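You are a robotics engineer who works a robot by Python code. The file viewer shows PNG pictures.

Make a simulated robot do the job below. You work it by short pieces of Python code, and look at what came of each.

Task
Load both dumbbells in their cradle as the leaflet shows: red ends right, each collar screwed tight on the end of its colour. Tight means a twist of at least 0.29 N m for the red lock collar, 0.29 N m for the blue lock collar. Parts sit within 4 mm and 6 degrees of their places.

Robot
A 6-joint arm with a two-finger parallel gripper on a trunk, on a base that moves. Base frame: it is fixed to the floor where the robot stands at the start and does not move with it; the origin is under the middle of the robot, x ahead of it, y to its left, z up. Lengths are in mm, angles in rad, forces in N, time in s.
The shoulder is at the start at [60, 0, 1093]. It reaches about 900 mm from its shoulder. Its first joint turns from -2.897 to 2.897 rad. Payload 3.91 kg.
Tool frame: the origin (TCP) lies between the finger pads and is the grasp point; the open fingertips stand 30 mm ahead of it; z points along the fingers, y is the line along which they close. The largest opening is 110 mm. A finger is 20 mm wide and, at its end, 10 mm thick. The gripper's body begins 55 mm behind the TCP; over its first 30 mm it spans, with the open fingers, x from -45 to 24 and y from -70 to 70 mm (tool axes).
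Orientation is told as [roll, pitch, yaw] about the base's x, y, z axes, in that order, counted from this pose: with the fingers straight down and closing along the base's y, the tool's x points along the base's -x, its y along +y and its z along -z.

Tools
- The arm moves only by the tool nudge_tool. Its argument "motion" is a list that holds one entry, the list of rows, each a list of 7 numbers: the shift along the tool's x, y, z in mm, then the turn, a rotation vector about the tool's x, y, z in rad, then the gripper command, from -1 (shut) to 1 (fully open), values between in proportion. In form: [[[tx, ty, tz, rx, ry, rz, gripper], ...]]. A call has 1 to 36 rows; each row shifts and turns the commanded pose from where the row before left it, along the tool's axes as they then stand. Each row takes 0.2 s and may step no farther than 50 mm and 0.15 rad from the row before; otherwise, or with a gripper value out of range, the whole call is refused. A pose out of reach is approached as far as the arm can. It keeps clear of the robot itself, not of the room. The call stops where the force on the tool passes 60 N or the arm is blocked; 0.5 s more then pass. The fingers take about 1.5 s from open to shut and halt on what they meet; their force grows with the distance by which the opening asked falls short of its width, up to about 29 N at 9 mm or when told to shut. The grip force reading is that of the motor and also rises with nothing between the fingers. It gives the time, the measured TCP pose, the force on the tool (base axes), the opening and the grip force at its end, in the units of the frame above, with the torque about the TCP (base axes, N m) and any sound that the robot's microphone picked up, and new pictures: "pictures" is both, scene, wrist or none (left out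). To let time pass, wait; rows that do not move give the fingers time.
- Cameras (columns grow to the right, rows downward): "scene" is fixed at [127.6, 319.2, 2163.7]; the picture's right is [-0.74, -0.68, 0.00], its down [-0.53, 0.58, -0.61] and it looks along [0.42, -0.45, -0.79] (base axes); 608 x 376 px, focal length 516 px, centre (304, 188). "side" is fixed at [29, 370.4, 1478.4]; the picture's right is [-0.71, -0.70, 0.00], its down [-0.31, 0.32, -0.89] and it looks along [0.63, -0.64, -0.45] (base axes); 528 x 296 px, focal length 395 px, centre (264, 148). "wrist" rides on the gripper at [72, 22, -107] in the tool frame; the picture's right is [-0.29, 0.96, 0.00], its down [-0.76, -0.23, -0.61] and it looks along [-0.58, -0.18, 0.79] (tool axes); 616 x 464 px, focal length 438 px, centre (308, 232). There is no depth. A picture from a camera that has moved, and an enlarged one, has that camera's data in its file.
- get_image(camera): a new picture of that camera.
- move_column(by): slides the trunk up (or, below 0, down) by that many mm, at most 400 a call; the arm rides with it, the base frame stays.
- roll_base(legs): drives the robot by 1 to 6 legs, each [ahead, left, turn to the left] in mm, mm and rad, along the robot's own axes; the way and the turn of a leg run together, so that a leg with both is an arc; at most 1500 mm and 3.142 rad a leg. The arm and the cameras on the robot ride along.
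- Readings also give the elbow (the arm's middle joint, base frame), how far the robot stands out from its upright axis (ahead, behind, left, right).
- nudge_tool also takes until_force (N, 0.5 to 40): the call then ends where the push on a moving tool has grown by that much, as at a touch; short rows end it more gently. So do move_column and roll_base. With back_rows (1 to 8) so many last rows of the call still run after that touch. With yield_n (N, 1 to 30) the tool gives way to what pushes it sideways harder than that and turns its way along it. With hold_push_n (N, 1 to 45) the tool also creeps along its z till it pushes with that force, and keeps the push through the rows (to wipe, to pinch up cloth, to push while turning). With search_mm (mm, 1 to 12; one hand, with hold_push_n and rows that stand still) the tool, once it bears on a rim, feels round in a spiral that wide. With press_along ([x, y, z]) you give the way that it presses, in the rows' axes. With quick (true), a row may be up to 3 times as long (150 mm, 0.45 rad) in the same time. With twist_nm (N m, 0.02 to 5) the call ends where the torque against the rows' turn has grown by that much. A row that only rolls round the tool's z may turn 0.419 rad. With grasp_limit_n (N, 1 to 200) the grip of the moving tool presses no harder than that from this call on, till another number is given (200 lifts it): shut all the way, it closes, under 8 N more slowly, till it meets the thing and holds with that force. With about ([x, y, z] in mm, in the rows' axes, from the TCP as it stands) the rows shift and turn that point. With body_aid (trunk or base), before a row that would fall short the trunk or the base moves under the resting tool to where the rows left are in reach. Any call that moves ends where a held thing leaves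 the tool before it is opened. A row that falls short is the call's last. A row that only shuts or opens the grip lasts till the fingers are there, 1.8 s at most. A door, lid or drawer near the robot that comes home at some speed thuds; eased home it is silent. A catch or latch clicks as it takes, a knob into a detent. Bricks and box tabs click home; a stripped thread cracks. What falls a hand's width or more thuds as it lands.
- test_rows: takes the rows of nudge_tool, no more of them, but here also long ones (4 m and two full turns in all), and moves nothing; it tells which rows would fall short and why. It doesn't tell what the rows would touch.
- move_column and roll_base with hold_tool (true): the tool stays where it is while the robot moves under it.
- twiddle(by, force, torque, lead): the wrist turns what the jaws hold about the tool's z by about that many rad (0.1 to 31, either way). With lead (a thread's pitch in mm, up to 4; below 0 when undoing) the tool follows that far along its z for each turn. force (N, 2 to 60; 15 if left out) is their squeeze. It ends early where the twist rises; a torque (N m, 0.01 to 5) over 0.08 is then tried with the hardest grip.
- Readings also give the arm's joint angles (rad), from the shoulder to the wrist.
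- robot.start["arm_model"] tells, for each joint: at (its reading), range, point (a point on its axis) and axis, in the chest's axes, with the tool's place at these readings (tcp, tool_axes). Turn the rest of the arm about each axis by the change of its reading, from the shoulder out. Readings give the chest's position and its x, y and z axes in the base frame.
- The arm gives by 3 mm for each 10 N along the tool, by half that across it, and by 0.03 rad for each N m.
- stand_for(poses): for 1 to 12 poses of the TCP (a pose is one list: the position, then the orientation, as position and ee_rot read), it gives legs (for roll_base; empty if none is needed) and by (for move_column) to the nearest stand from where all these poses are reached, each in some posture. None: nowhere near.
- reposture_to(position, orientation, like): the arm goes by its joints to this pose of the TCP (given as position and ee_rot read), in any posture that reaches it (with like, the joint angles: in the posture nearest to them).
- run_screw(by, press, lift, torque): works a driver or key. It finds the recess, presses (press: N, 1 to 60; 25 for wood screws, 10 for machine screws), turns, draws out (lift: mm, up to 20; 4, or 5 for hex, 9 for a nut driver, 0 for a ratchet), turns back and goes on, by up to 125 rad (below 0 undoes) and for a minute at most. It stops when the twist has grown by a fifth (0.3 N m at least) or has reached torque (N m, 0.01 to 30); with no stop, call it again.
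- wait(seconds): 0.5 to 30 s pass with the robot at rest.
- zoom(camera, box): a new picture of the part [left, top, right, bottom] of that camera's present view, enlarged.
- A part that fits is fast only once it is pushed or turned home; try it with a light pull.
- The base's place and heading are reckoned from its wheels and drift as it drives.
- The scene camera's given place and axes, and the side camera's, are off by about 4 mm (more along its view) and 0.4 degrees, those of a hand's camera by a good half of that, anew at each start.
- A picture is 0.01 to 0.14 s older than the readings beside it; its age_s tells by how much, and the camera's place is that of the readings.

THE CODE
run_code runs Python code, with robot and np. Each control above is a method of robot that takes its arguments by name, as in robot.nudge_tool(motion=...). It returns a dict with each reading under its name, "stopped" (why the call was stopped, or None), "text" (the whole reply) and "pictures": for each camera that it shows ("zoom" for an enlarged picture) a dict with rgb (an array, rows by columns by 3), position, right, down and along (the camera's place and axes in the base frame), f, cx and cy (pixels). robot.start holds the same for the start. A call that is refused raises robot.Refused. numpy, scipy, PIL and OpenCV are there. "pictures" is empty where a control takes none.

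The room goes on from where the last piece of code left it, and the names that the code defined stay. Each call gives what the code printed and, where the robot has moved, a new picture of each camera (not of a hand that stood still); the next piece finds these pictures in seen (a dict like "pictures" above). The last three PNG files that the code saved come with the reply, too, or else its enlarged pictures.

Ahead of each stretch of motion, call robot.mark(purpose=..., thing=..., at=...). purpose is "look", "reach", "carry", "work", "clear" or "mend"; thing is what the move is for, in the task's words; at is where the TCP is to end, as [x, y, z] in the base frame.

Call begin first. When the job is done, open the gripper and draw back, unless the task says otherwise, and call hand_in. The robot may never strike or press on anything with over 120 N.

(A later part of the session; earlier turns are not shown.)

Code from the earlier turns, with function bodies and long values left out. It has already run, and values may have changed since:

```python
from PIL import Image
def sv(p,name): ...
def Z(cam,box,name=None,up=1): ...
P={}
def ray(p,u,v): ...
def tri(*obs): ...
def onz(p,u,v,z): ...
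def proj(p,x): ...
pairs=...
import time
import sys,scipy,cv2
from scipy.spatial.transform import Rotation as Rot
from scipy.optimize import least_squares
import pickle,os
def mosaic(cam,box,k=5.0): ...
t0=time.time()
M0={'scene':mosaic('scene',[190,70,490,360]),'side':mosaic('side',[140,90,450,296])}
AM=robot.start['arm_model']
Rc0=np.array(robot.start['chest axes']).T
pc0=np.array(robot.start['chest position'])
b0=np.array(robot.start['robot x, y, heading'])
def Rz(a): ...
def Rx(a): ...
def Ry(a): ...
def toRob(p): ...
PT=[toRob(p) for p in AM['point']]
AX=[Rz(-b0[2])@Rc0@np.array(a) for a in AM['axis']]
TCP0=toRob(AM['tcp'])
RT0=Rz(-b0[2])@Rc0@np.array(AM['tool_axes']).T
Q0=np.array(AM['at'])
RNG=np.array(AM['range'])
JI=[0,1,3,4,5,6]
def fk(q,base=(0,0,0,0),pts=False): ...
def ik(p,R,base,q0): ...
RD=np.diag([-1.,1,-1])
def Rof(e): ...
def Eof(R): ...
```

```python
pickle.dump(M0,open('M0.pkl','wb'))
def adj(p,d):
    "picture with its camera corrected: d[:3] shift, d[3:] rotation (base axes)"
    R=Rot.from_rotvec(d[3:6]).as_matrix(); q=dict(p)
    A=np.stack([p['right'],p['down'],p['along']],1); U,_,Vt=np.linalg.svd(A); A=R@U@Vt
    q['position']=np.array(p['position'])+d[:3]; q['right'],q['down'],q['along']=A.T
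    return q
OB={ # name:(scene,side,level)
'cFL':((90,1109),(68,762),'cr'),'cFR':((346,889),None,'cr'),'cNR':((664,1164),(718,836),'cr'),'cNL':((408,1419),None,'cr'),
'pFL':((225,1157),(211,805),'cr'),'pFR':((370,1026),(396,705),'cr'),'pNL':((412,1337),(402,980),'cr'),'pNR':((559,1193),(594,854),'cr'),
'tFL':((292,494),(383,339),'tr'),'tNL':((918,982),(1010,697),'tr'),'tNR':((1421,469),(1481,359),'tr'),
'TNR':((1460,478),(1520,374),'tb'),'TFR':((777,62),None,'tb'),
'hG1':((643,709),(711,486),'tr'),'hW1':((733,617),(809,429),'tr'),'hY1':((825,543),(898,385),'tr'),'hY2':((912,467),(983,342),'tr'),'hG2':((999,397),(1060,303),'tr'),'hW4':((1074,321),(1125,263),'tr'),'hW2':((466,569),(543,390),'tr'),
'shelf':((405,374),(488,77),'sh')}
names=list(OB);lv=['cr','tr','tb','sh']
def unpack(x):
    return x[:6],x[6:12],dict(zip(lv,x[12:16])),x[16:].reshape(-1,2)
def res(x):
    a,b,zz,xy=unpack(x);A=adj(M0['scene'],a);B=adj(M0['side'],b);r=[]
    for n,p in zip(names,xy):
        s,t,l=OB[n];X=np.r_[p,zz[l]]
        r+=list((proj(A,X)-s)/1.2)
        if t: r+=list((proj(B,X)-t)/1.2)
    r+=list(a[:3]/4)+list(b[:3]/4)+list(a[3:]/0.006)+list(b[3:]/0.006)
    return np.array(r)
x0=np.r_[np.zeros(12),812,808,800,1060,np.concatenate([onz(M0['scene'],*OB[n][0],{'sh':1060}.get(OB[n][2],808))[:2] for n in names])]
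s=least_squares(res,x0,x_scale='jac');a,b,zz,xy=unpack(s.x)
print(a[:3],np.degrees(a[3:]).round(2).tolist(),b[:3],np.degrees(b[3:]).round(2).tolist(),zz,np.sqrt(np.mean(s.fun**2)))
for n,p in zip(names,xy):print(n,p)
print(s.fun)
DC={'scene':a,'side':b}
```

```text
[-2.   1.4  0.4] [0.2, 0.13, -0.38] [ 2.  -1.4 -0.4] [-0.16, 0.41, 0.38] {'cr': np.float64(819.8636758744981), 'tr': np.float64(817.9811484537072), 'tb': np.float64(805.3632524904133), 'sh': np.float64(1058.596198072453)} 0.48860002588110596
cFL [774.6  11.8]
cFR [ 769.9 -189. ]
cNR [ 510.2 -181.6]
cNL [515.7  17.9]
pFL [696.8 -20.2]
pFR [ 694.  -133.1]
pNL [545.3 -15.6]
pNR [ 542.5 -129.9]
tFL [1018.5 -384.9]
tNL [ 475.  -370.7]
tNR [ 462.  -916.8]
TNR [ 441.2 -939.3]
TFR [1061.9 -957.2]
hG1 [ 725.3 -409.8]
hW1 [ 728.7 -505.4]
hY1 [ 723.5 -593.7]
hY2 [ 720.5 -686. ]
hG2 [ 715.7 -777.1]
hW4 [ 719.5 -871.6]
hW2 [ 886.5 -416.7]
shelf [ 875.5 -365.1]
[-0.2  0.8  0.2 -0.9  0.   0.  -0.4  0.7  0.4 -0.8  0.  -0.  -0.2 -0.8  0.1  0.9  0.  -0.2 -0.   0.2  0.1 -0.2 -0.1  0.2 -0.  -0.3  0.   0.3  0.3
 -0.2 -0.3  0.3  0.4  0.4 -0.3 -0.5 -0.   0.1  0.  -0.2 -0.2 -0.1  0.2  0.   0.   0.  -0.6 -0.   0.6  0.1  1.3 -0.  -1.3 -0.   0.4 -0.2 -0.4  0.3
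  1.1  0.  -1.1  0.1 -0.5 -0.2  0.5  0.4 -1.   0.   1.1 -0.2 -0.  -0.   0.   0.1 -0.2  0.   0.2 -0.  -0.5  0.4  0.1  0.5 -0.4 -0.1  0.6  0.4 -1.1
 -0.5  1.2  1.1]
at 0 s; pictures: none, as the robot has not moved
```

```python
def prep(p,sig=1.0):
    if 'lab' not in p:
        im=p['rgb'].astype(np.float32); im=np.sqrt(im+6)*16
        p['lab']=cv2.GaussianBlur(im,(0,0),sig)
    return p
def samp(p,uv):
    m=(uv-0.5).astype(np.float32)
    return cv2.remap(p['lab'],m[...,0],m[...,1],cv2.INTER_CUBIC,borderMode=cv2.BORDER_REPLICATE)
def find_edges(p,X,Tg,w,minmag=2.0):
    uv=proj(p,X);t=proj(p,X+0.2*Tg)-uv;t/=np.linalg.norm(t,axis=1,keepdims=True)+1e-9;n=np.c_[-t[:,1],t[:,0]]
    s=np.arange(-w-1,w+1.01,0.5)
    pr=sum(samp(p,uv[:,None]+s[None,:,None]*n[:,None]+k*t[:,None]) for k in(-1.5,0,1.5))/3
    g=np.linalg.norm(pr[:,2:]-pr[:,:-2],axis=2);s2=s[1:-1]
    gw=g*np.exp(-0.5*(s2/(w*0.9))**2)
    i=np.clip(gw.argmax(1),1,len(s2)-2);k=np.arange(len(i))
    a,b,c=g[k,i-1],g[k,i],g[k,i+1]
    d=s2[i]+0.5*np.clip(0.5*(a-c)/(a-2*b+c-1e-9),-1,1)
    H,W=p['rgb'].shape[:2]
    ok=(b>minmag)&(b>=a-0.3)&(b>=c-0.3)&(uv[:,0]>3)&(uv[:,0]<W-3)&(uv[:,1]>3)&(uv[:,1]<H-3)
    return uv+d[:,None]*n,n,ok
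def edgefit(model,x0,ws=(8,5,3,2),prior=None,fs=0.6,minmag=2.0):
    """model(x)-> list of (pic,X,Tg,mask)"""
    x=np.array(x0,float)
    for w in ws:
        L=model(x);E=[]
        for p,X,Tg,m in L:
            e,n,ok=find_edges(p,X,Tg,w,minmag);ok&=m;E.append((e[ok],n[ok],ok))
        def f(x):
            r=[((proj(p,X[ok])-e)*n).sum(1) for (p,X,Tg,m),(e,n,ok) in zip(model(x),E)]
            return np.concatenate(r+([prior(x)] if prior else []))
        s=least_squares(f,x,loss='cauchy',f_scale=max(fs,w/4),x_scale='jac');x=s.x
    return x,dict(n=len(s.fun),med=round(float(np.median(abs(s.fun))),2),inl=round(float(np.mean(abs(s.fun)<1)),2))
def basis(ax):
    ax=np.array(ax,float);ax/=np.linalg.norm(ax);u=np.cross(ax,[0,0,1.]) if abs(ax[2])<0.9 else np.cross(ax,[0,1.,0]);u/=np.linalg.norm(u);return ax,u,np.cross(u,ax)
def circ(c,ax,r,n=72):
    ax,u,v=basis(ax);a=np.arange(n)*2*np.pi/n
    rad=np.outer(np.cos(a),u)+np.outer(np.sin(a),v)
    return c+r*rad,np.cross(ax,rad),rad
def disc(p,c,ax,r,t,rh=None,n=72,zmin=-1e9):
    ax=basis(ax)[0];s=np.sign((p['position']-c)@ax);L=[]
    X,T,rad=circ(c+s*ax*t/2,ax,r,n);L.append((p,X,T,X[:,2]>zmin))
    X,T,rad=circ(c-s*ax*t/2,ax,r,n);v=p['position']-X;v/=np.linalg.norm(v,axis=1,keepdims=True);L.append((p,X,T,((rad*v).sum(1)>0.1)&(X[:,2]>zmin)))
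    if rh: X,T,rad=circ(c+s*ax*t/2,ax,rh,n//2);L.append((p,X,T,np.ones(len(X),bool)))
    return L
def seg(p,a,b,n=12,m=0.1):
    a=np.array(a,float);b=np.array(b,float);s=np.linspace(m,1-m,n)[:,None];d=(b-a)/np.linalg.norm(b-a)
    return (p,a+s*(b-a),np.tile(d,(n,1)),np.ones(n,bool))
def cylsil(p,a,b,r,n=12,m=0.1):
    a=np.array(a,float);b=np.array(b,float);ax=(b-a)/np.linalg.norm(b-a);v=p['position']-a;v-=ax*(v@ax);D=np.linalg.norm(v);v/=D;w=np.cross(ax,v)
    return [seg(p,a+o,b+o,n,m) for o in (r*(v*r/D+sg*w*np.sqrt(1-(r/D)**2)) for sg in(1,-1))]
def draw(p,L,name,box=None,up=1):
    im=p['rgb'].copy();off=np.zeros(2)
    if box is not None: im=im[box[1]:box[3],box[0]:box[2]].copy();off=np.array(box[:2])
    if up!=1: im=cv2.resize(im,None,fx=up,fy=up,interpolation=cv2.INTER_CUBIC)
    for q,X,T,m in L:
        if q['rgb'] is p['rgb']:
            for u in (proj(q,X[m])-off)*up-0.5:
                if np.all(np.abs(u)<5000): cv2.circle(im,(int(u[0]*16),int(u[1]*16)),16,(255,0,255),-1,cv2.LINE_AA,4)
    Image.fromarray(im).save(name)
A0=adj(prep(M0['scene']),DC['scene']);B0=adj(prep(M0['side']),DC['side'])
YAW=np.radians(-1.5);EY=Rz(YAW)@[0,1,0];EX=Rz(YAW)@[1,0,0];EZ=np.array([0,0,1.])
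hp={'G1':((592,603),(663,370)),'W1':((690,536),(763,343)),'Y1':((782,451),(853,291)),'Y2':((871,375),(937,251)),'G2':((955,298),(1015,207)),'W4':((1034,244),(1086,191)),
'W2':((420,486),(503,306)),'G3':((514,396),(599,249)),'Y3':((609,331),(691,221)),'G4':((696,255),(775,180)),'W3':((783,203),(854,164)),'Y4':((863,132),(926,126))}
PL={};LL=[]
for k,(a,b) in hp.items():
    c,e=tri((A0,*a),(B0,*b));r0={'G':62,'Y':55,'W':47}[k[0]]
    def mod(x): return sum([disc(p,x[:3],EY,x[3],x[4],x[5],zmin=845) for p in(A0,B0)],[])
    x,inf=edgefit(mod,np.r_[c-7*EY,r0,14,13.5],ws=(12,8,5,3,2));PL[k]=x;LL+=mod(x);print(k,c,e,x,inf)
draw(A0,LL,'a.png',(340,40,1140,720),1.6);draw(B0,LL,'b.png',(430,40,1170,500),2)
```

```text
G1 [ 775.7 -417.3  877.3] [0.2, 0.2] [ 775.1 -424.   877.5   57.8   14.8   13.1] {'n': 202, 'med': 0.21, 'inl': 0.96}
W1 [ 771.7 -508.   864.1] [0.2, 0.2] [ 772.  -515.4  863.8   44.9   13.1   13.2] {'n': 179, 'med': 0.18, 'inl': 0.92}
Y1 [ 770.2 -599.   871. ] [0.4, 0.4] [ 770.1 -606.6  870.9   52.    14.    13.2] {'n': 184, 'med': 0.23, 'inl': 0.94}
Y2 [ 768.6 -691.8  870.9] [0.6, 0.6] [ 768.  -698.4  870.4   51.9   14.2   13.4] {'n': 179, 'med': 0.15, 'inl': 0.96}
G2 [ 766.2 -782.1  877.7] [0.2, 0.2] [ 766.4 -789.8  876.3   58.1   15.1   13.7] {'n': 197, 'med': 0.17, 'inl': 0.97}
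W4 [ 763.9 -875.2  862.8] [0.0, 0.0] [ 763.3 -882.   862.8   44.8   13.5   13.6] {'n': 163, 'med': 0.16, 'inl': 0.94}
W2 [ 930.9 -421.7  863.6] [0.1, 0.1] [ 931.5 -428.9  863.    44.7   12.9   13. ] {'n': 200, 'med': 0.18, 'inl': 0.94}
G3 [ 931.2 -513.1  876. ] [0.1, 0.1] [ 930.3 -520.2  876.2   57.8   14.9   13.1] {'n': 187, 'med': 0.2, 'inl': 0.98}
Y3 [ 927.6 -604.6  869.7] [0.3, 0.3] [ 927.6 -611.8  869.6   51.9   14.1   13.2] {'n': 178, 'med': 0.14, 'inl': 0.98}
G4 [ 927.2 -696.9  874.8] [0.3, 0.3] [ 926.2 -703.3  875.5   58.    15.1   13.5] {'n': 190, 'med': 0.19, 'inl': 0.94}
W3 [ 922.8 -788.5  862.3] [0.1, 0.1] [ 923.1 -795.2  861.8   45.    13.4   13.5] {'n': 175, 'med': 0.13, 'inl': 0.95}
Y4 [ 921.7 -879.5  869.6] [0.2, 0.2] [ 921.3 -887.   868.7   52.    14.3   13.3] {'n': 183, 'med': 0.17, 'inl': 0.93}
at 0 s; pictures: a.png, b.png
```

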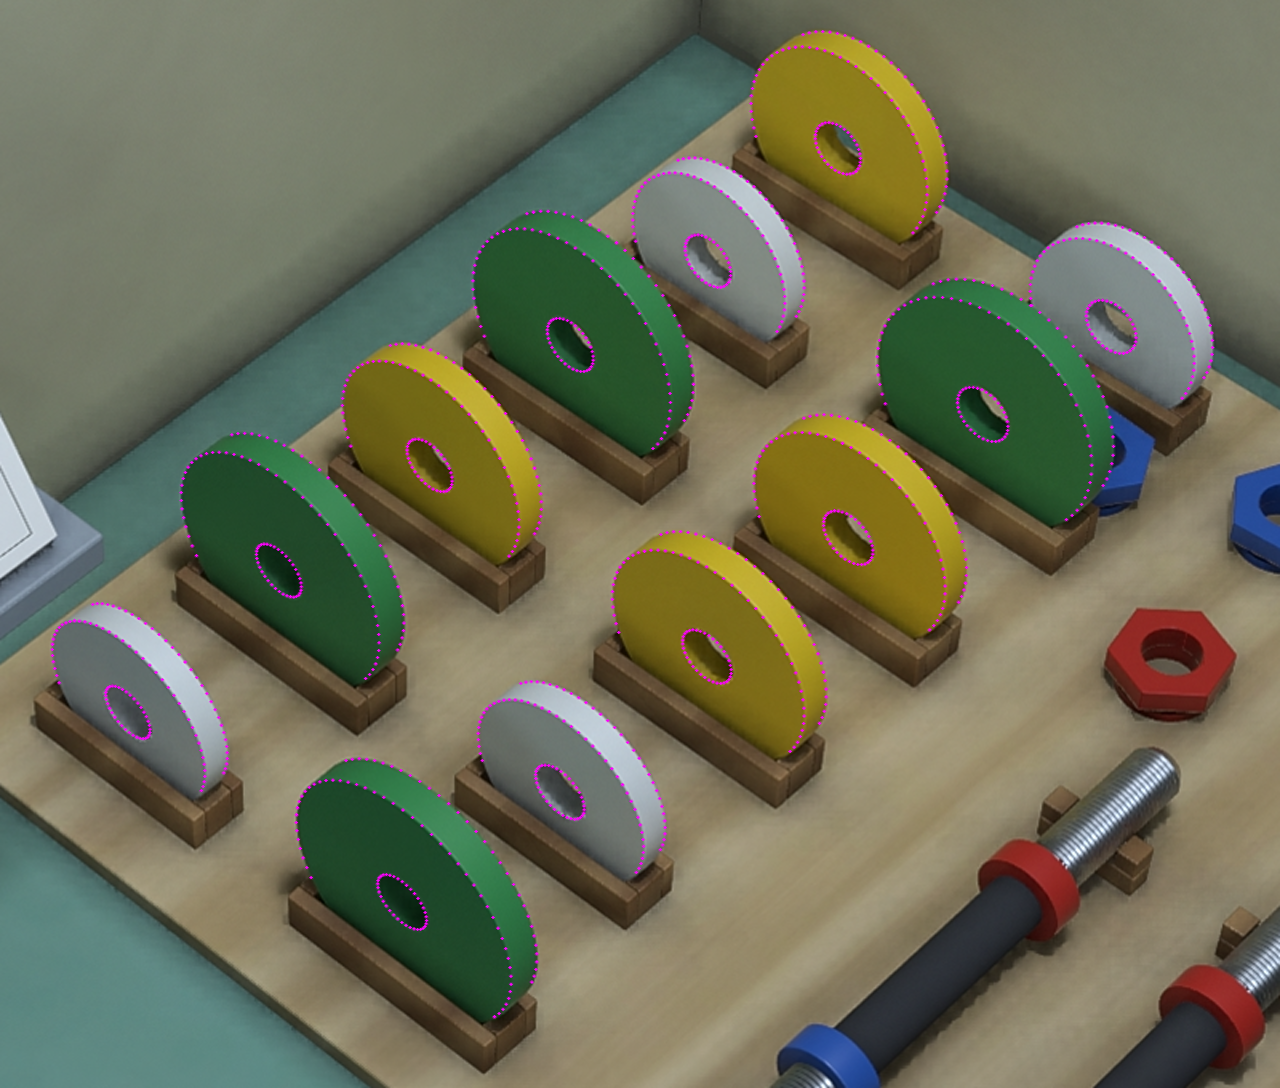

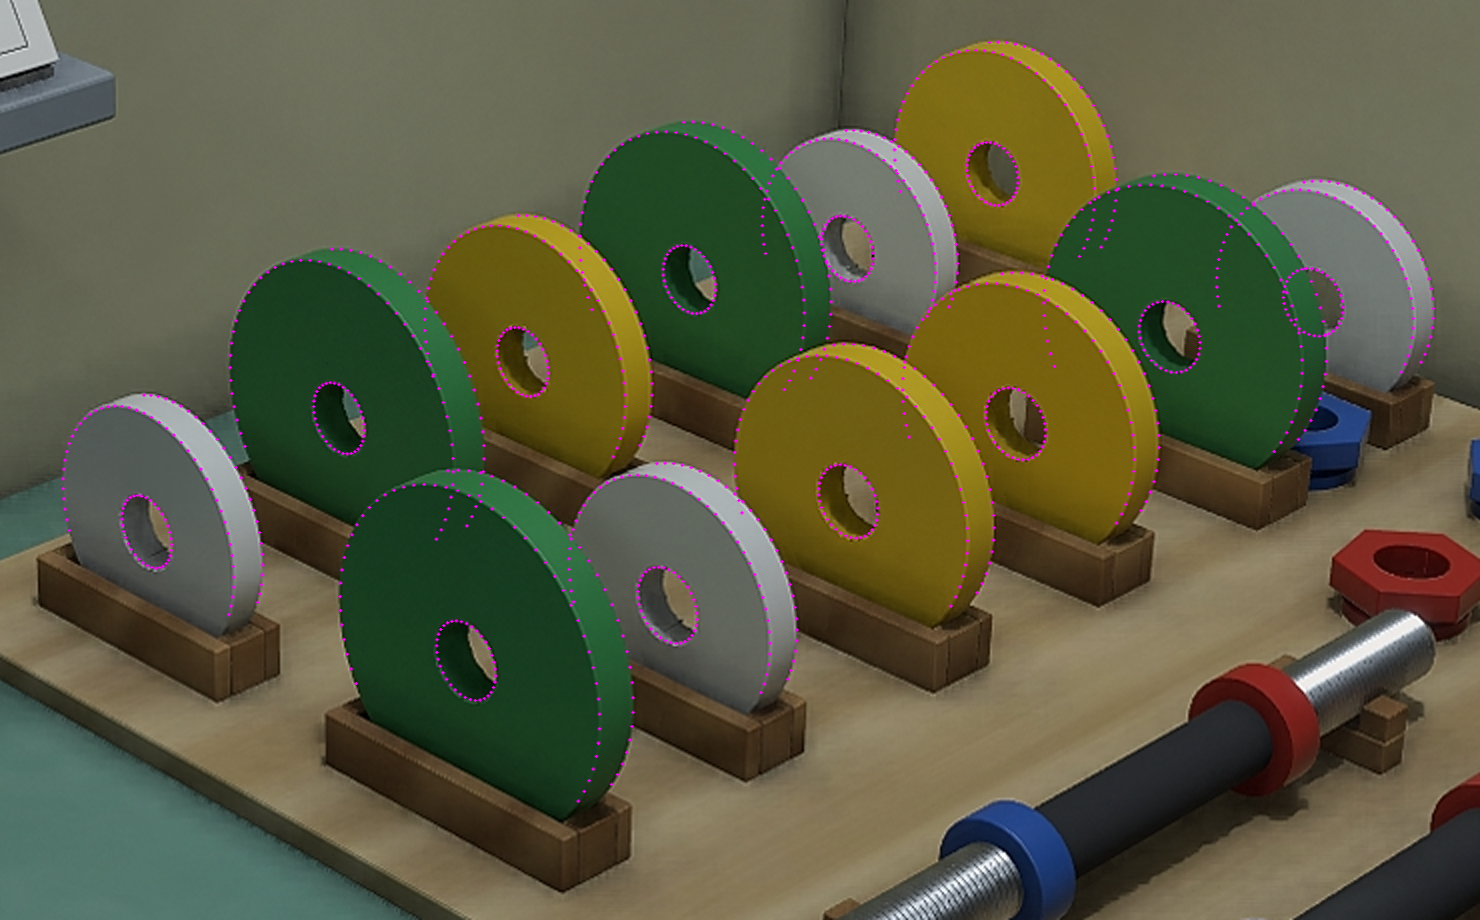

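```python
def barmodel(p,c,yaw,pit,g):
    # g: handle r, ring r, ring inner, ring outer, thread r, half length, tip r
    ax=Rz(yaw)@Rx(pit)@[0,1,0];rh,rc,yi,yo,rt,hl,re=g;L=[]
    L+=cylsil(p,c-ax*(yi-12),c+ax*(yi-22),rh)
    for s in(1,-1):
        L+=cylsil(p,c+s*ax*(yo+(3 if s>0 else 14)),c+s*ax*(hl-5),rt)
        L+=disc(p,c+s*ax*(yi+yo)/2,ax,rc,yo-yi,n=48)
    X,T,_=circ(c+ax*hl,ax,re,32);L.append((p,X,T,np.ones(32,bool)))
    return L
BARS={};LL=[]
for k,(a,b) in {'near':((881,888),(963,600)),'far':((765,799),(836,532))}.items():
    tip,e=tri((A0,*a),(B0,*b));print(tip,e)
    def mod(x): return sum([barmodel(p,x[:3],x[3]/100,x[4]/100,x[5:]) for p in(A0,B0)],[])
    x,inf=edgefit(mod,np.r_[tip-143*EY,YAW*100,0,14,22,55,69,12.5,143,9.5],ws=(16,12,8,5,3,2));BARS[k]=x;LL+=mod(x);print(k,x.round(2).tolist(),inf)
draw(A0,LL,'a.png',(730,490,1230,920),2.5);draw(B0,LL,'b.png',(800,330,1300,640),2.8)
```

```text
[ 523.7 -392.8  843.8] [0.4, 0.4]
near [519.32, -543.16, 844.91, -2.64, 0.09, 12.59, 19.78, 55.58, 70.75, 12.56, 152.1, 9.55] {'n': 407, 'med': 0.23, 'inl': 0.96}
[ 615.  -395.4  843.3] [0.5, 0.5]
far [610.46, -546.01, 844.24, -2.63, 0.09, 12.54, 19.86, 55.65, 70.85, 12.6, 152.16, 9.5] {'n': 395, 'med': 0.21, 'inl': 0.97}
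at 0 s; pictures: a.png, b.png
```

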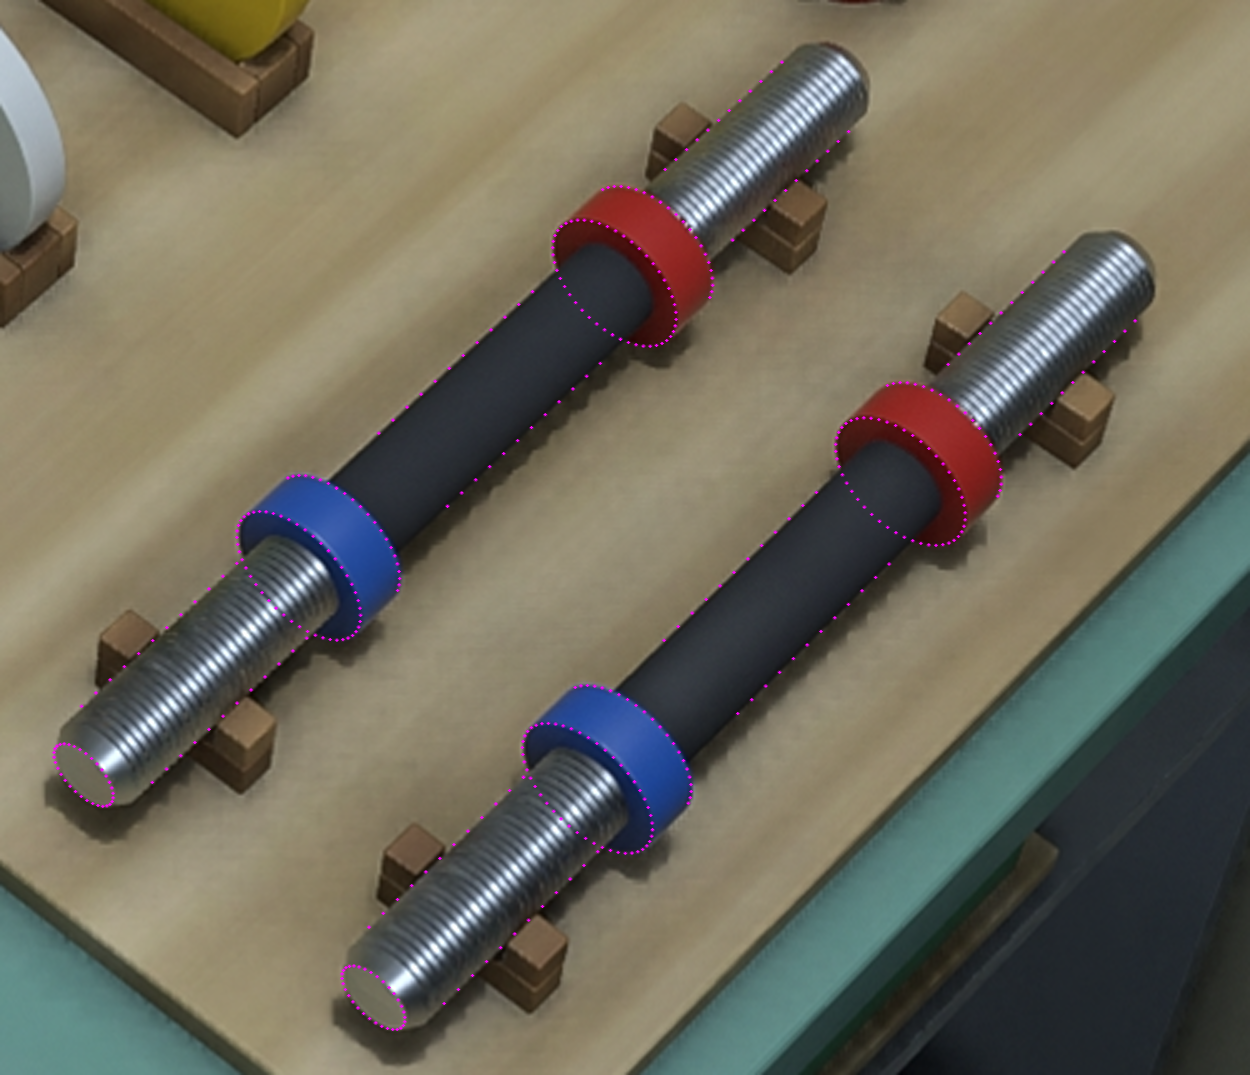

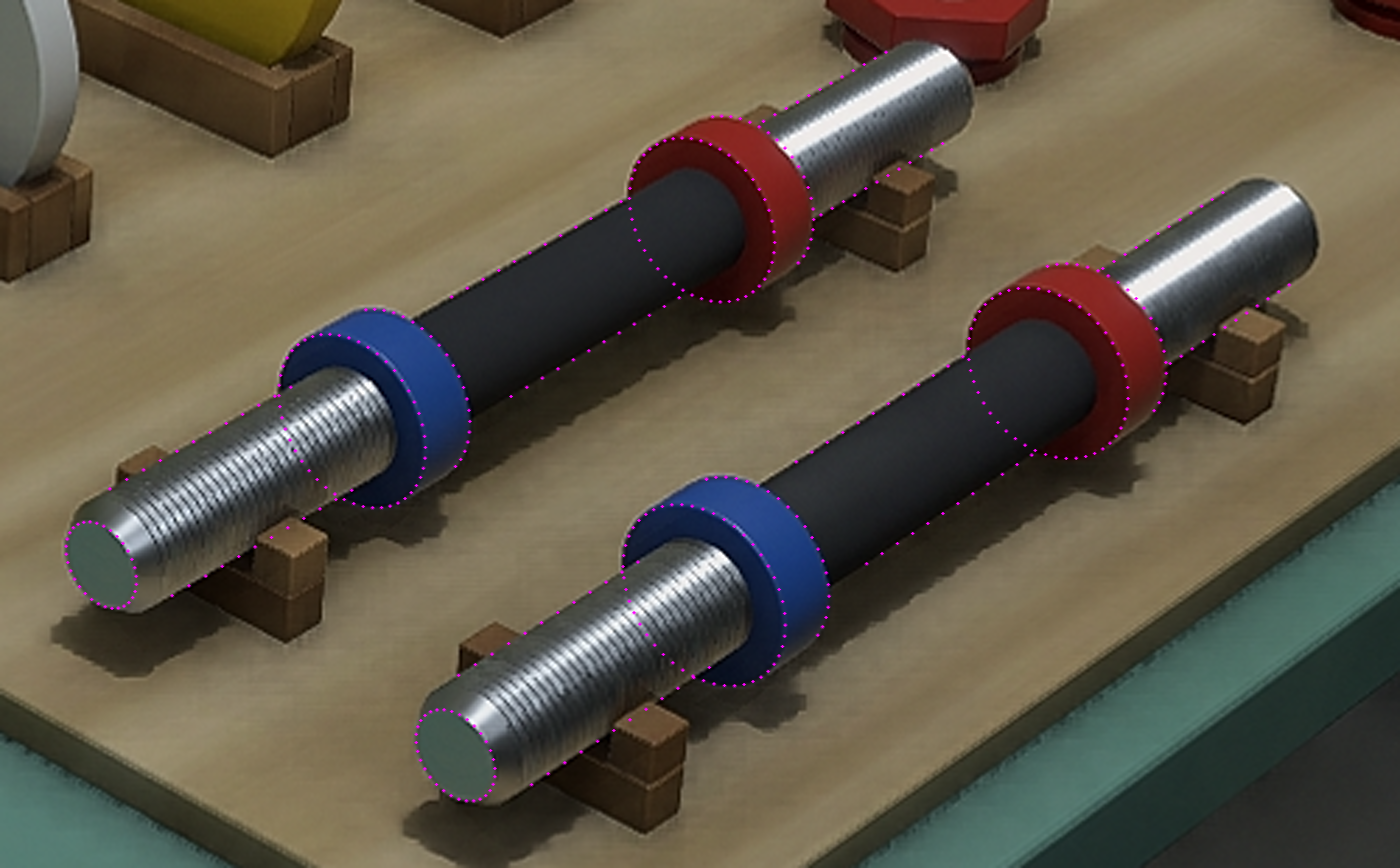

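```python
def box(p,c,R,h,n=8,skip_bottom=False):
    L=[];c=np.array(c,float);h=np.array(h,float);v=R.T@(p['position']-c)
    vis=lambda i,s: s*v[i]>h[i]
    for i in range(3):
        j,k=(i+1)%3,(i+2)%3
        for sj in(1,-1):
            for sk in(1,-1):
                a=np.zeros(3);a[j]=sj*h[j];a[k]=sk*h[k];b=a.copy();a[i]=-h[i];b[i]=h[i]
                s=seg(p,c+R@a,c+R@b,n,0.15);ok=vis(j,sj) or vis(k,sk)
                if skip_bottom and a[2]<0 and b[2]<0: ok=False
                L.append(s[:3]+(s[3]&ok,))
    return L
def cradlemodel(p,c,R,g,plate=True):
    dx,yi,yo,hx,hz,pw,pt,ph=g;L=[]
    for sx in(1,-1):
        for sy in(1,-1):
            L+=box(p,c+R@[sx*dx,sy*(yi+yo)/2,hz/2],R,[hx,(yo-yi)/2,hz/2])
            for s in(1,-1):
                L+=box(p,c+R@[sx*dx+s*(hx-pw/2),sy*(yi+pt/2),hz+ph/2],R,[pw/2,pt/2,ph/2],n=4,skip_bottom=True)
    if plate:
        cs=[c+R@[a*130,b*100,0] for a,b in((1,1),(1,-1),(-1,-1),(-1,1))]
        L+=[seg(p,cs[i],cs[(i+1)%4],20) for i in range(4)]
    return L
def mod(x): return sum([cradlemodel(p,x[:3],Rz(x[3]/100),x[4:]) for p in(A0,B0)],[])
xc,inf=edgefit(mod,[642.6,-85.2,820,-2.7,75.5,45,68,24,54,9,10,32],ws=(12,8,5,3,2));print(xc.round(2).tolist(),inf)
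draw(A0,mod(xc),'a.png',(70,870,700,1440),2);draw(B0,mod(xc),'b.png',(50,500,740,1030),2)
def hexmodel(p,c,R,af,th,rh,rb=None,hb=None):
    "c: centre of outer (hex) face, R[:,2] pointing out of that face"
    L=[];rr=af/2/np.cos(np.pi/6);V=[c+R@[rr*np.cos(a),rr*np.sin(a),0] for a in np.arange(7)*np.pi/3+np.pi/6];ax=R[:,2]
    top=(p['position']-c)@ax>0
    for i in range(6):
        a,b=V[i],V[i+1];nn=(a+b)/2-c;sv_=bool((p['position']-a)@nn>0)
        s=seg(p,a,b,8,0.15);L.append(s[:3]+(s[3]&(top or sv_),))
        s=seg(p,a-ax*th,b-ax*th,8,0.15);L.append(s[:3]+(s[3]&((not top) or sv_),))
    X,T,_=circ(c,ax,rh,36);L.append((p,X,T,np.full(36,top)))
    return L
COL={};LL=[]
for k,(a,b,an) in {'r1':((1255,413),(1311,307),0),'r2':((1072,447),(1135,321),0),'b1':((1146,355),(1199,271),0),'b2':((1026,322),(1083,250),0)}.items():
    c,e=tri((A0,*a),(B0,*b))
    if k=='b2': c=onz(B0,*b,842)
    best=None
    for an in np.arange(0,60,10):
        def mod(x): return sum([hexmodel(p,x[:3],Rz(np.radians(x[3])),*x[4:]) for p in(A0,B0)],[])
        pr=(lambda x:(x[[2,4,5,6]]-COL['b1'][[2,4,5,6]])*20) if k=='b2' else None
        x,inf=edgefit(mod,np.r_[c,an,46,12,12.8],ws=(8,5,3,2),prior=pr)
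        sc=inf['n']*inf['inl']
        if best is None or sc>best[0]: best=(sc,x,inf)
    COL[k]=best[1];LL+=mod(best[1]);print(k,c,e,best)
draw(B0,LL,'c.png',(1040,210,1380,380),4)
```

```text
[643.52, -85.8, 820.5, -2.56, 75.57, 44.71, 68.32, 25.74, 53.14, 8.82, 9.58, 32.32] {'n': 777, 'med': 0.45, 'inl': 0.85}
r1 [ 567.7 -866.9  837.6] [0.1, 0.1] (186.2, array([ 566.2, -864.8,  838.9,   35.4,   47.4,   11. ,   13. ]), {'n': 190, 'med': 0.14, 'inl': 0.98})
r2 [ 642.9 -757.   838.1] [0.2, 0.2] (187.18, array([ 642. , -756.5,  838.6,    8.3,   47.4,   11.2,   13. ]), {'n': 191, 'med': 0.18, 'inl': 0.98})
b1 [ 654.1 -862.   837.3] [0.1, 0.1] (185.0, array([ 653. , -859.9,  838.3,   33. ,   47.5,   10.9,   12.9]), {'n': 185, 'med': 0.13, 'inl': 1.0})
b2 [ 729.  -822.1  842. ] [0.1, 0.1] (94.08, array([ 735.7, -831. ,  838.3,   23.2,   47.5,   10.9,   12.9]), {'n': 96, 'med': 0.22, 'inl': 0.98})
at 0 s; pictures: a.png, b.png, c.png
```

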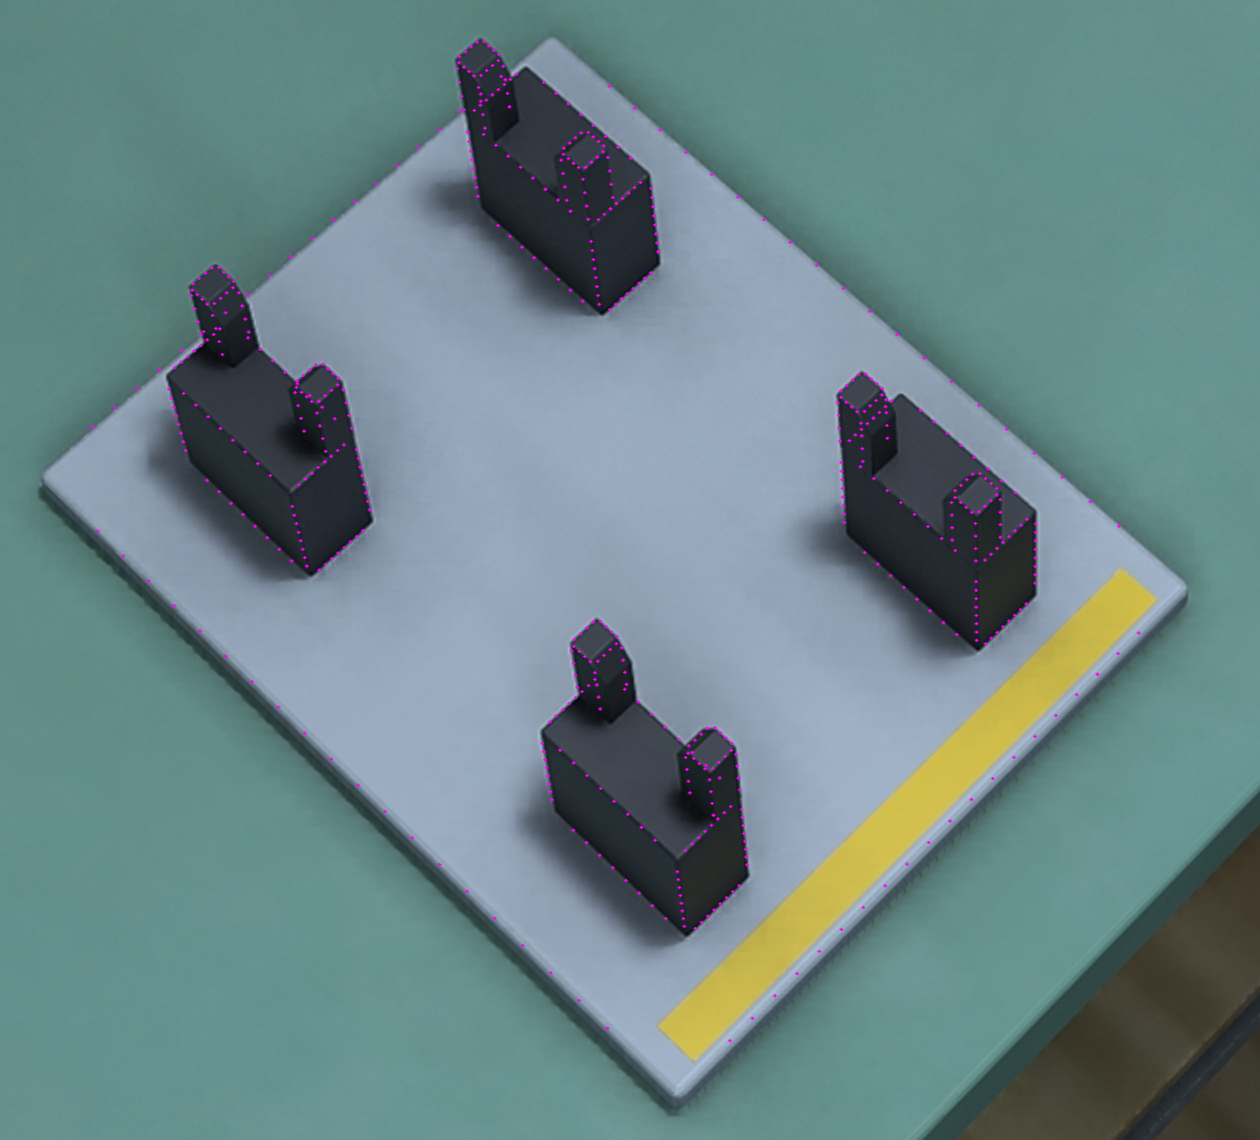

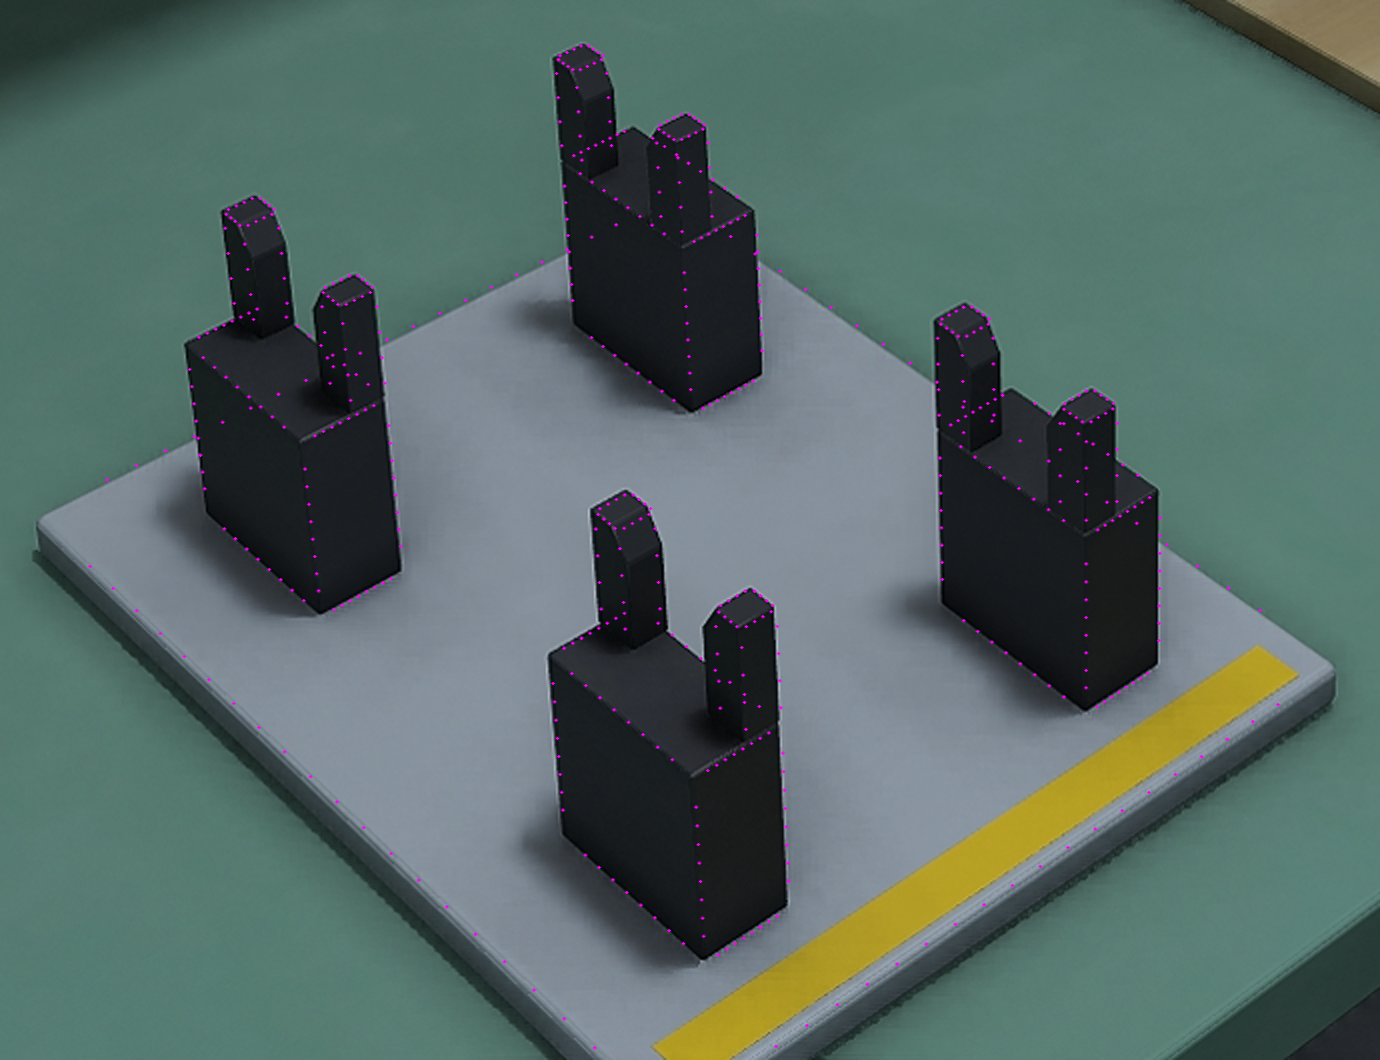

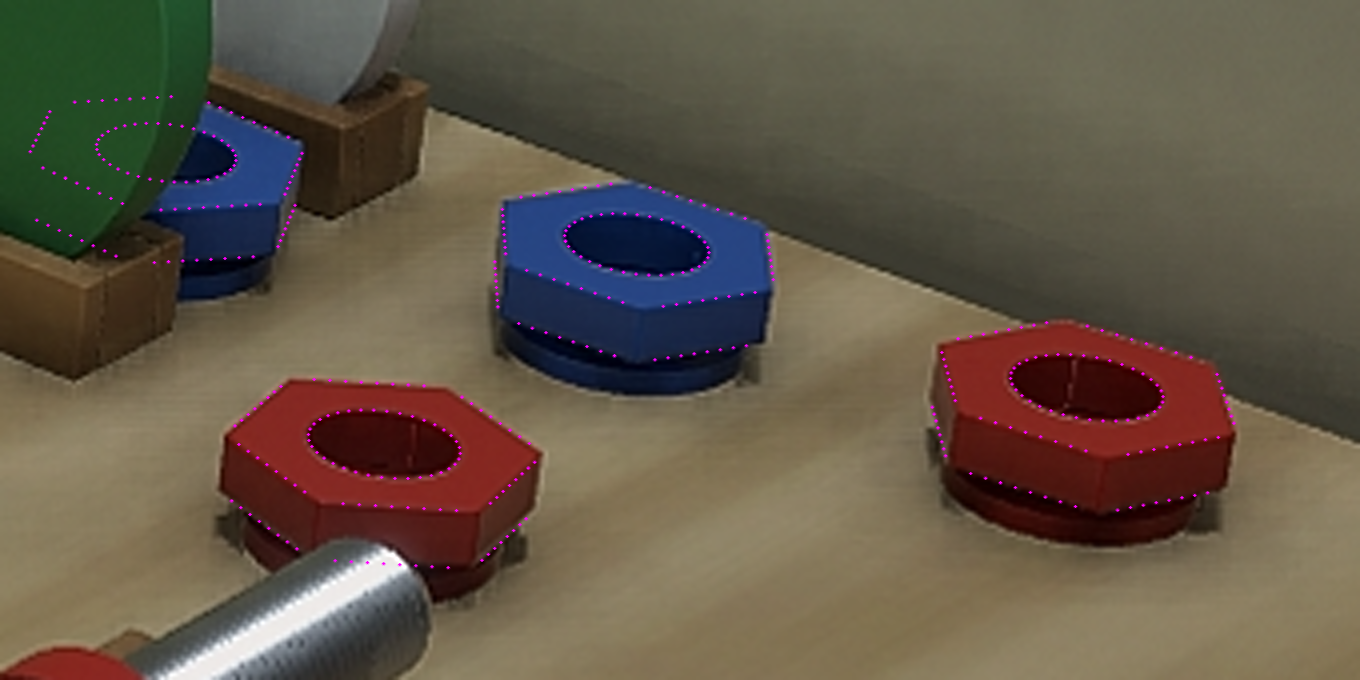

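```python
print('wall foot',onz(A0,1172,997,0),onz(A0,1499,1240,0),onz(A0,1368,1143,0))
# vertical wall corner
def vline(obs):
    A=[];b=[]
    for p,u,v in obs:
        o,d=ray(p,u,v);n=np.array([-d[1],d[0]]);n/=np.linalg.norm(n);A.append(n);b.append(n@o[:2])
    return np.linalg.lstsq(np.array(A),np.array(b),rcond=None)[0]
print('corner',vline([(A0,780,20),(B0,853,60)]))
print('table',onz(A0,777,62,810),onz(A0,1460,478,810),onz(A0,525,1448,810),onz(B0,1520,374,810),onz(B0,600,1028,810))
print('cab',tri((A0,1279,684),(B0,1391,503)),onz(A0,1168,1003,0),onz(A0,772,1432,0))
Z('scene',[470,180,608,376],'a.png',2);Z('side',[440,0,528,296],'b.png',2)
print(robot.test_rows(motion=[[[0,0,10,0,0,0,1]]])['text'])
```

```text
wall foot [ 500.5 -938.8    0. ] [ 148.4 -929.9    0. ] [ 284. -933.    0.]
corner [1072.4 -971.1]
table [1058.7 -952.9  810. ] [ 440.  -935.1  810. ] [461.9 -14.6 810. ] [ 438.5 -930.2  810. ] [472.1 -65.  810. ]
cab (array([ 432.2, -708.5,  807.5]), [6.3, 6.3]) [ 499.7 -930.9    0. ] [ 517.4 -365.1    0. ]
every row is in reach
at 0 s; pictures: scene, wrist, side, a.png, b.png
```

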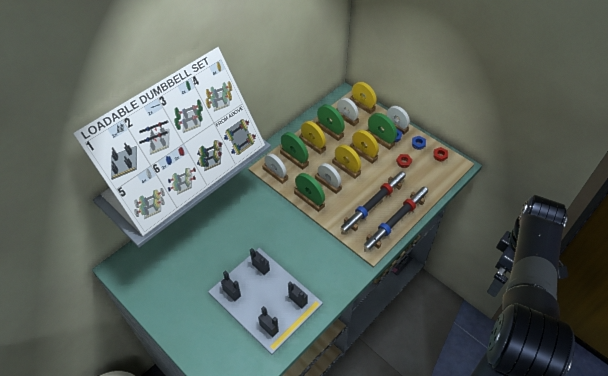

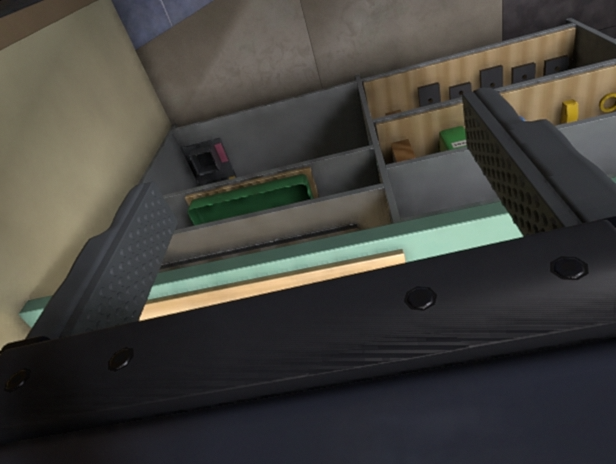

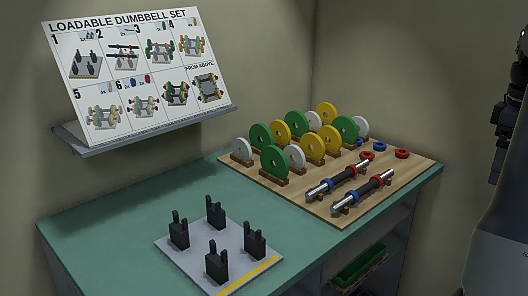

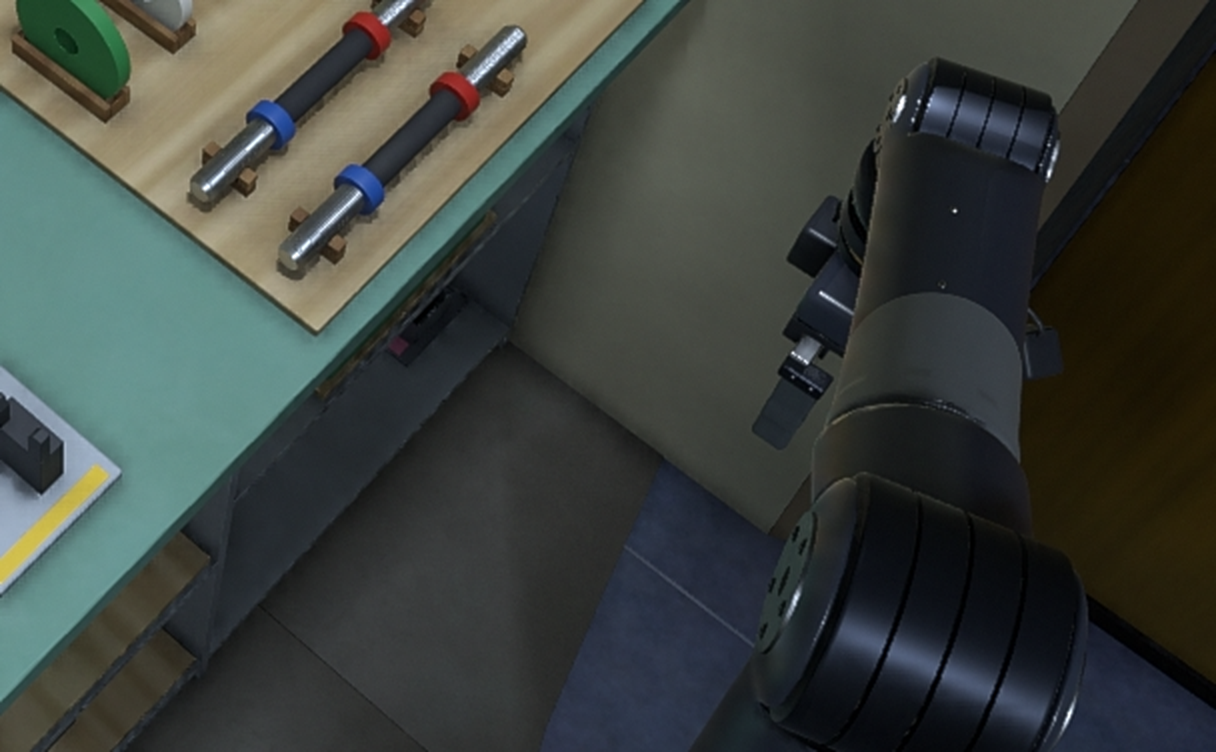

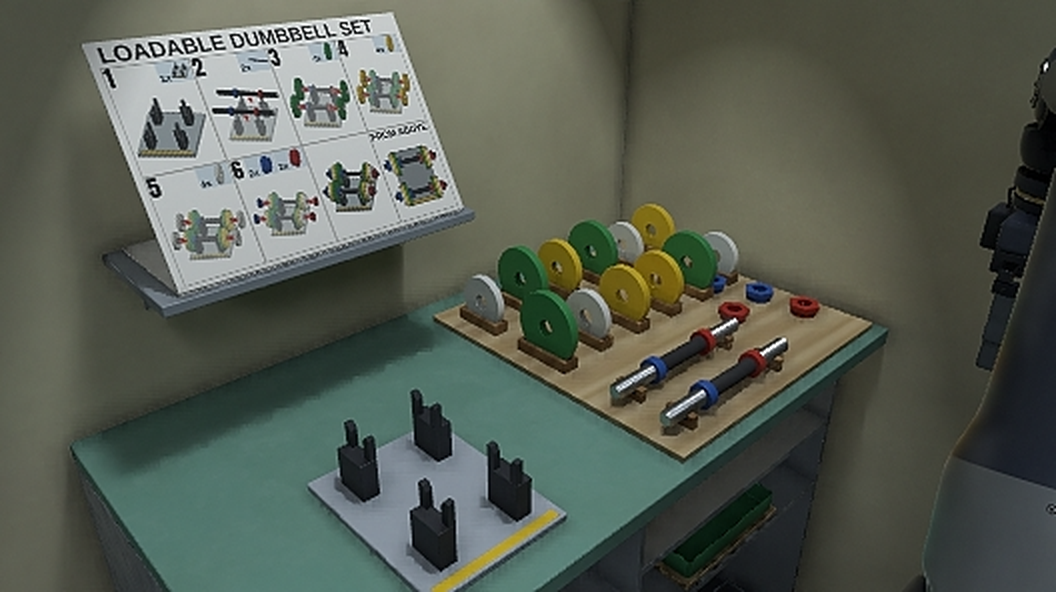

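```python
RTB=Rz(YAW)
def Rplate(th): return RTB@Ry(-np.radians(th))@RD
print(Rplate(30).round(2).tolist())
CR=xc[:3].copy();RCR=Rz(xc[3]/100)
def qguess(p,base,yaw=0):
    az=np.arctan2(p[1]-base[1],p[0]-base[0]-60)
    return [-az,0.6,0,1.2,0,1.0,az-yaw]
def wd(p,R,base): 
    w=p-205*R[:,2];return np.linalg.norm(w-[base[0]+61.6,base[1],1094+base[3]])
for base in [(150,-440,0,0),(150,-500,0,0)]:
    print(base)
    for k,x in PL.items():
        o=[]
        for th in(20,25,30,35,40,45):
            R=Rplate(th);p=x[:3]+[0,0,x[3]-16]-15*R[:,2]
            o.append(int(max(wd(p,R,base),wd(p+[0,0,25],R,base))))
        print(k,o)
    for sx in(1,-1):
        for sy in(1,-1):
            o=[]
            for th in(20,25,30,35,40,45):
                R=Rplate(th);p=CR+RCR@[sx*75.6,sy*168,73+42]-15*R[:,2];o.append(int(wd(p,R,base)))
            print(sx,sy,o)
base=(150,-500,0,0)
for th in (35,45):
  for p0 in [PL['Y4'][:3]+[0,0,36],CR+RCR@[75.6,168,115],CR+RCR@[-75.6,168,115],CR+RCR@[-75.6,-100,115],PL['G1'][:3]+[0,0,42]]:
    R=Rplate(th);p=p0-15*R[:,2];q,e=ik(p,R,base,qguess(p,base));print(th,p,q.round(2).tolist(),round(e,1))
```

```text
[[-0.87, 0.03, 0.5], [0.02, 1.0, -0.01], [-0.5, 0.0, -0.87]]
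(150, -440, 0, 0)
G1 [491, 473, 455, 438, 423, 408]
W1 [491, 473, 456, 440, 426, 413]
Y1 [512, 495, 478, 462, 448, 435]
Y2 [547, 530, 515, 500, 487, 475]
G2 [595, 579, 565, 551, 539, 528]
W4 [649, 635, 622, 611, 601, 592]
W2 [645, 627, 610, 594, 579, 566]
G3 [650, 632, 614, 598, 582, 568]
Y3 [664, 646, 629, 613, 599, 585]
G4 [692, 675, 659, 643, 629, 616]
W3 [728, 712, 697, 683, 670, 659]
Y4 [776, 761, 746, 733, 721, 710]
1 1 [682, 671, 660, 650, 641, 633]
1 -1 [469, 452, 436, 421, 407, 395]
-1 1 [600, 592, 584, 577, 571, 566]
-1 -1 [339, 324, 310, 296, 285, 274]
(150, -500, 0, 0)
G1 [497, 479, 462, 445, 430, 416]
W1 [486, 468, 450, 434, 420, 407]
Y1 [496, 478, 461, 444, 430, 417]
Y2 [521, 504, 488, 472, 458, 446]
G2 [562, 546, 530, 516, 503, 491]
W4 [610, 595, 582, 570, 559, 549]
W2 [649, 631, 614, 598, 584, 571]
G3 [646, 627, 610, 593, 577, 563]
Y3 [651, 633, 616, 599, 585, 571]
G4 [672, 655, 638, 622, 607, 593]
W3 [701, 684, 668, 654, 641, 629]
Y4 [743, 727, 712, 698, 685, 674]
1 1 [729, 718, 708, 699, 691, 684]
1 -1 [496, 480, 465, 451, 438, 427]
-1 1 [653, 646, 639, 632, 627, 622]
-1 -1 [376, 362, 350, 338, 328, 319]
35 [ 912.7 -886.8  917. ] [0.58, 1.56, 0.0, 0.05, 0.36, 1.02, -0.66] 0.0
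35 [714.8  80.4 947.8] [-0.99, 1.52, 0.0, 0.03, -0.53, 1.27, 1.09] 0.9
35 [563.6  84.3 947.8] [-1.2, 1.19, 0.0, 0.73, -0.65, 1.09, 1.49] 0.0
35 [ 556.8 -183.6  947.8] [-0.96, 0.68, 0.0, 1.78, -1.06, 0.58, 1.87] 0.0
35 [ 766.5 -423.8  931.8] [-0.19, 0.8, 0.0, 1.6, -0.72, 0.18, 0.88] 0.0
45 [ 910.7 -886.7  915.3] [0.6, 1.43, 0.0, 0.4, 0.63, 0.72, -0.93] 0.0
45 [712.8  80.5 946.1] [-1.03, 1.44, 0.0, 0.28, -0.76, 1.1, 1.3] 0.0
45 [561.6  84.4 946.1] [-1.24, 1.2, 0.0, 0.79, -0.88, 1.07, 1.67] 0.0
45 [ 554.8 -183.6  946.1] [-1.02, 0.72, 0.0, 1.84, -1.42, 0.67, 2.26] 0.0
45 [ 764.5 -423.7  930.1] [-0.2, 0.81, 0.0, 1.7, 0.81, -0.22, -0.64] 0.0
at 0 s; pictures: none, as the robot has not moved
```

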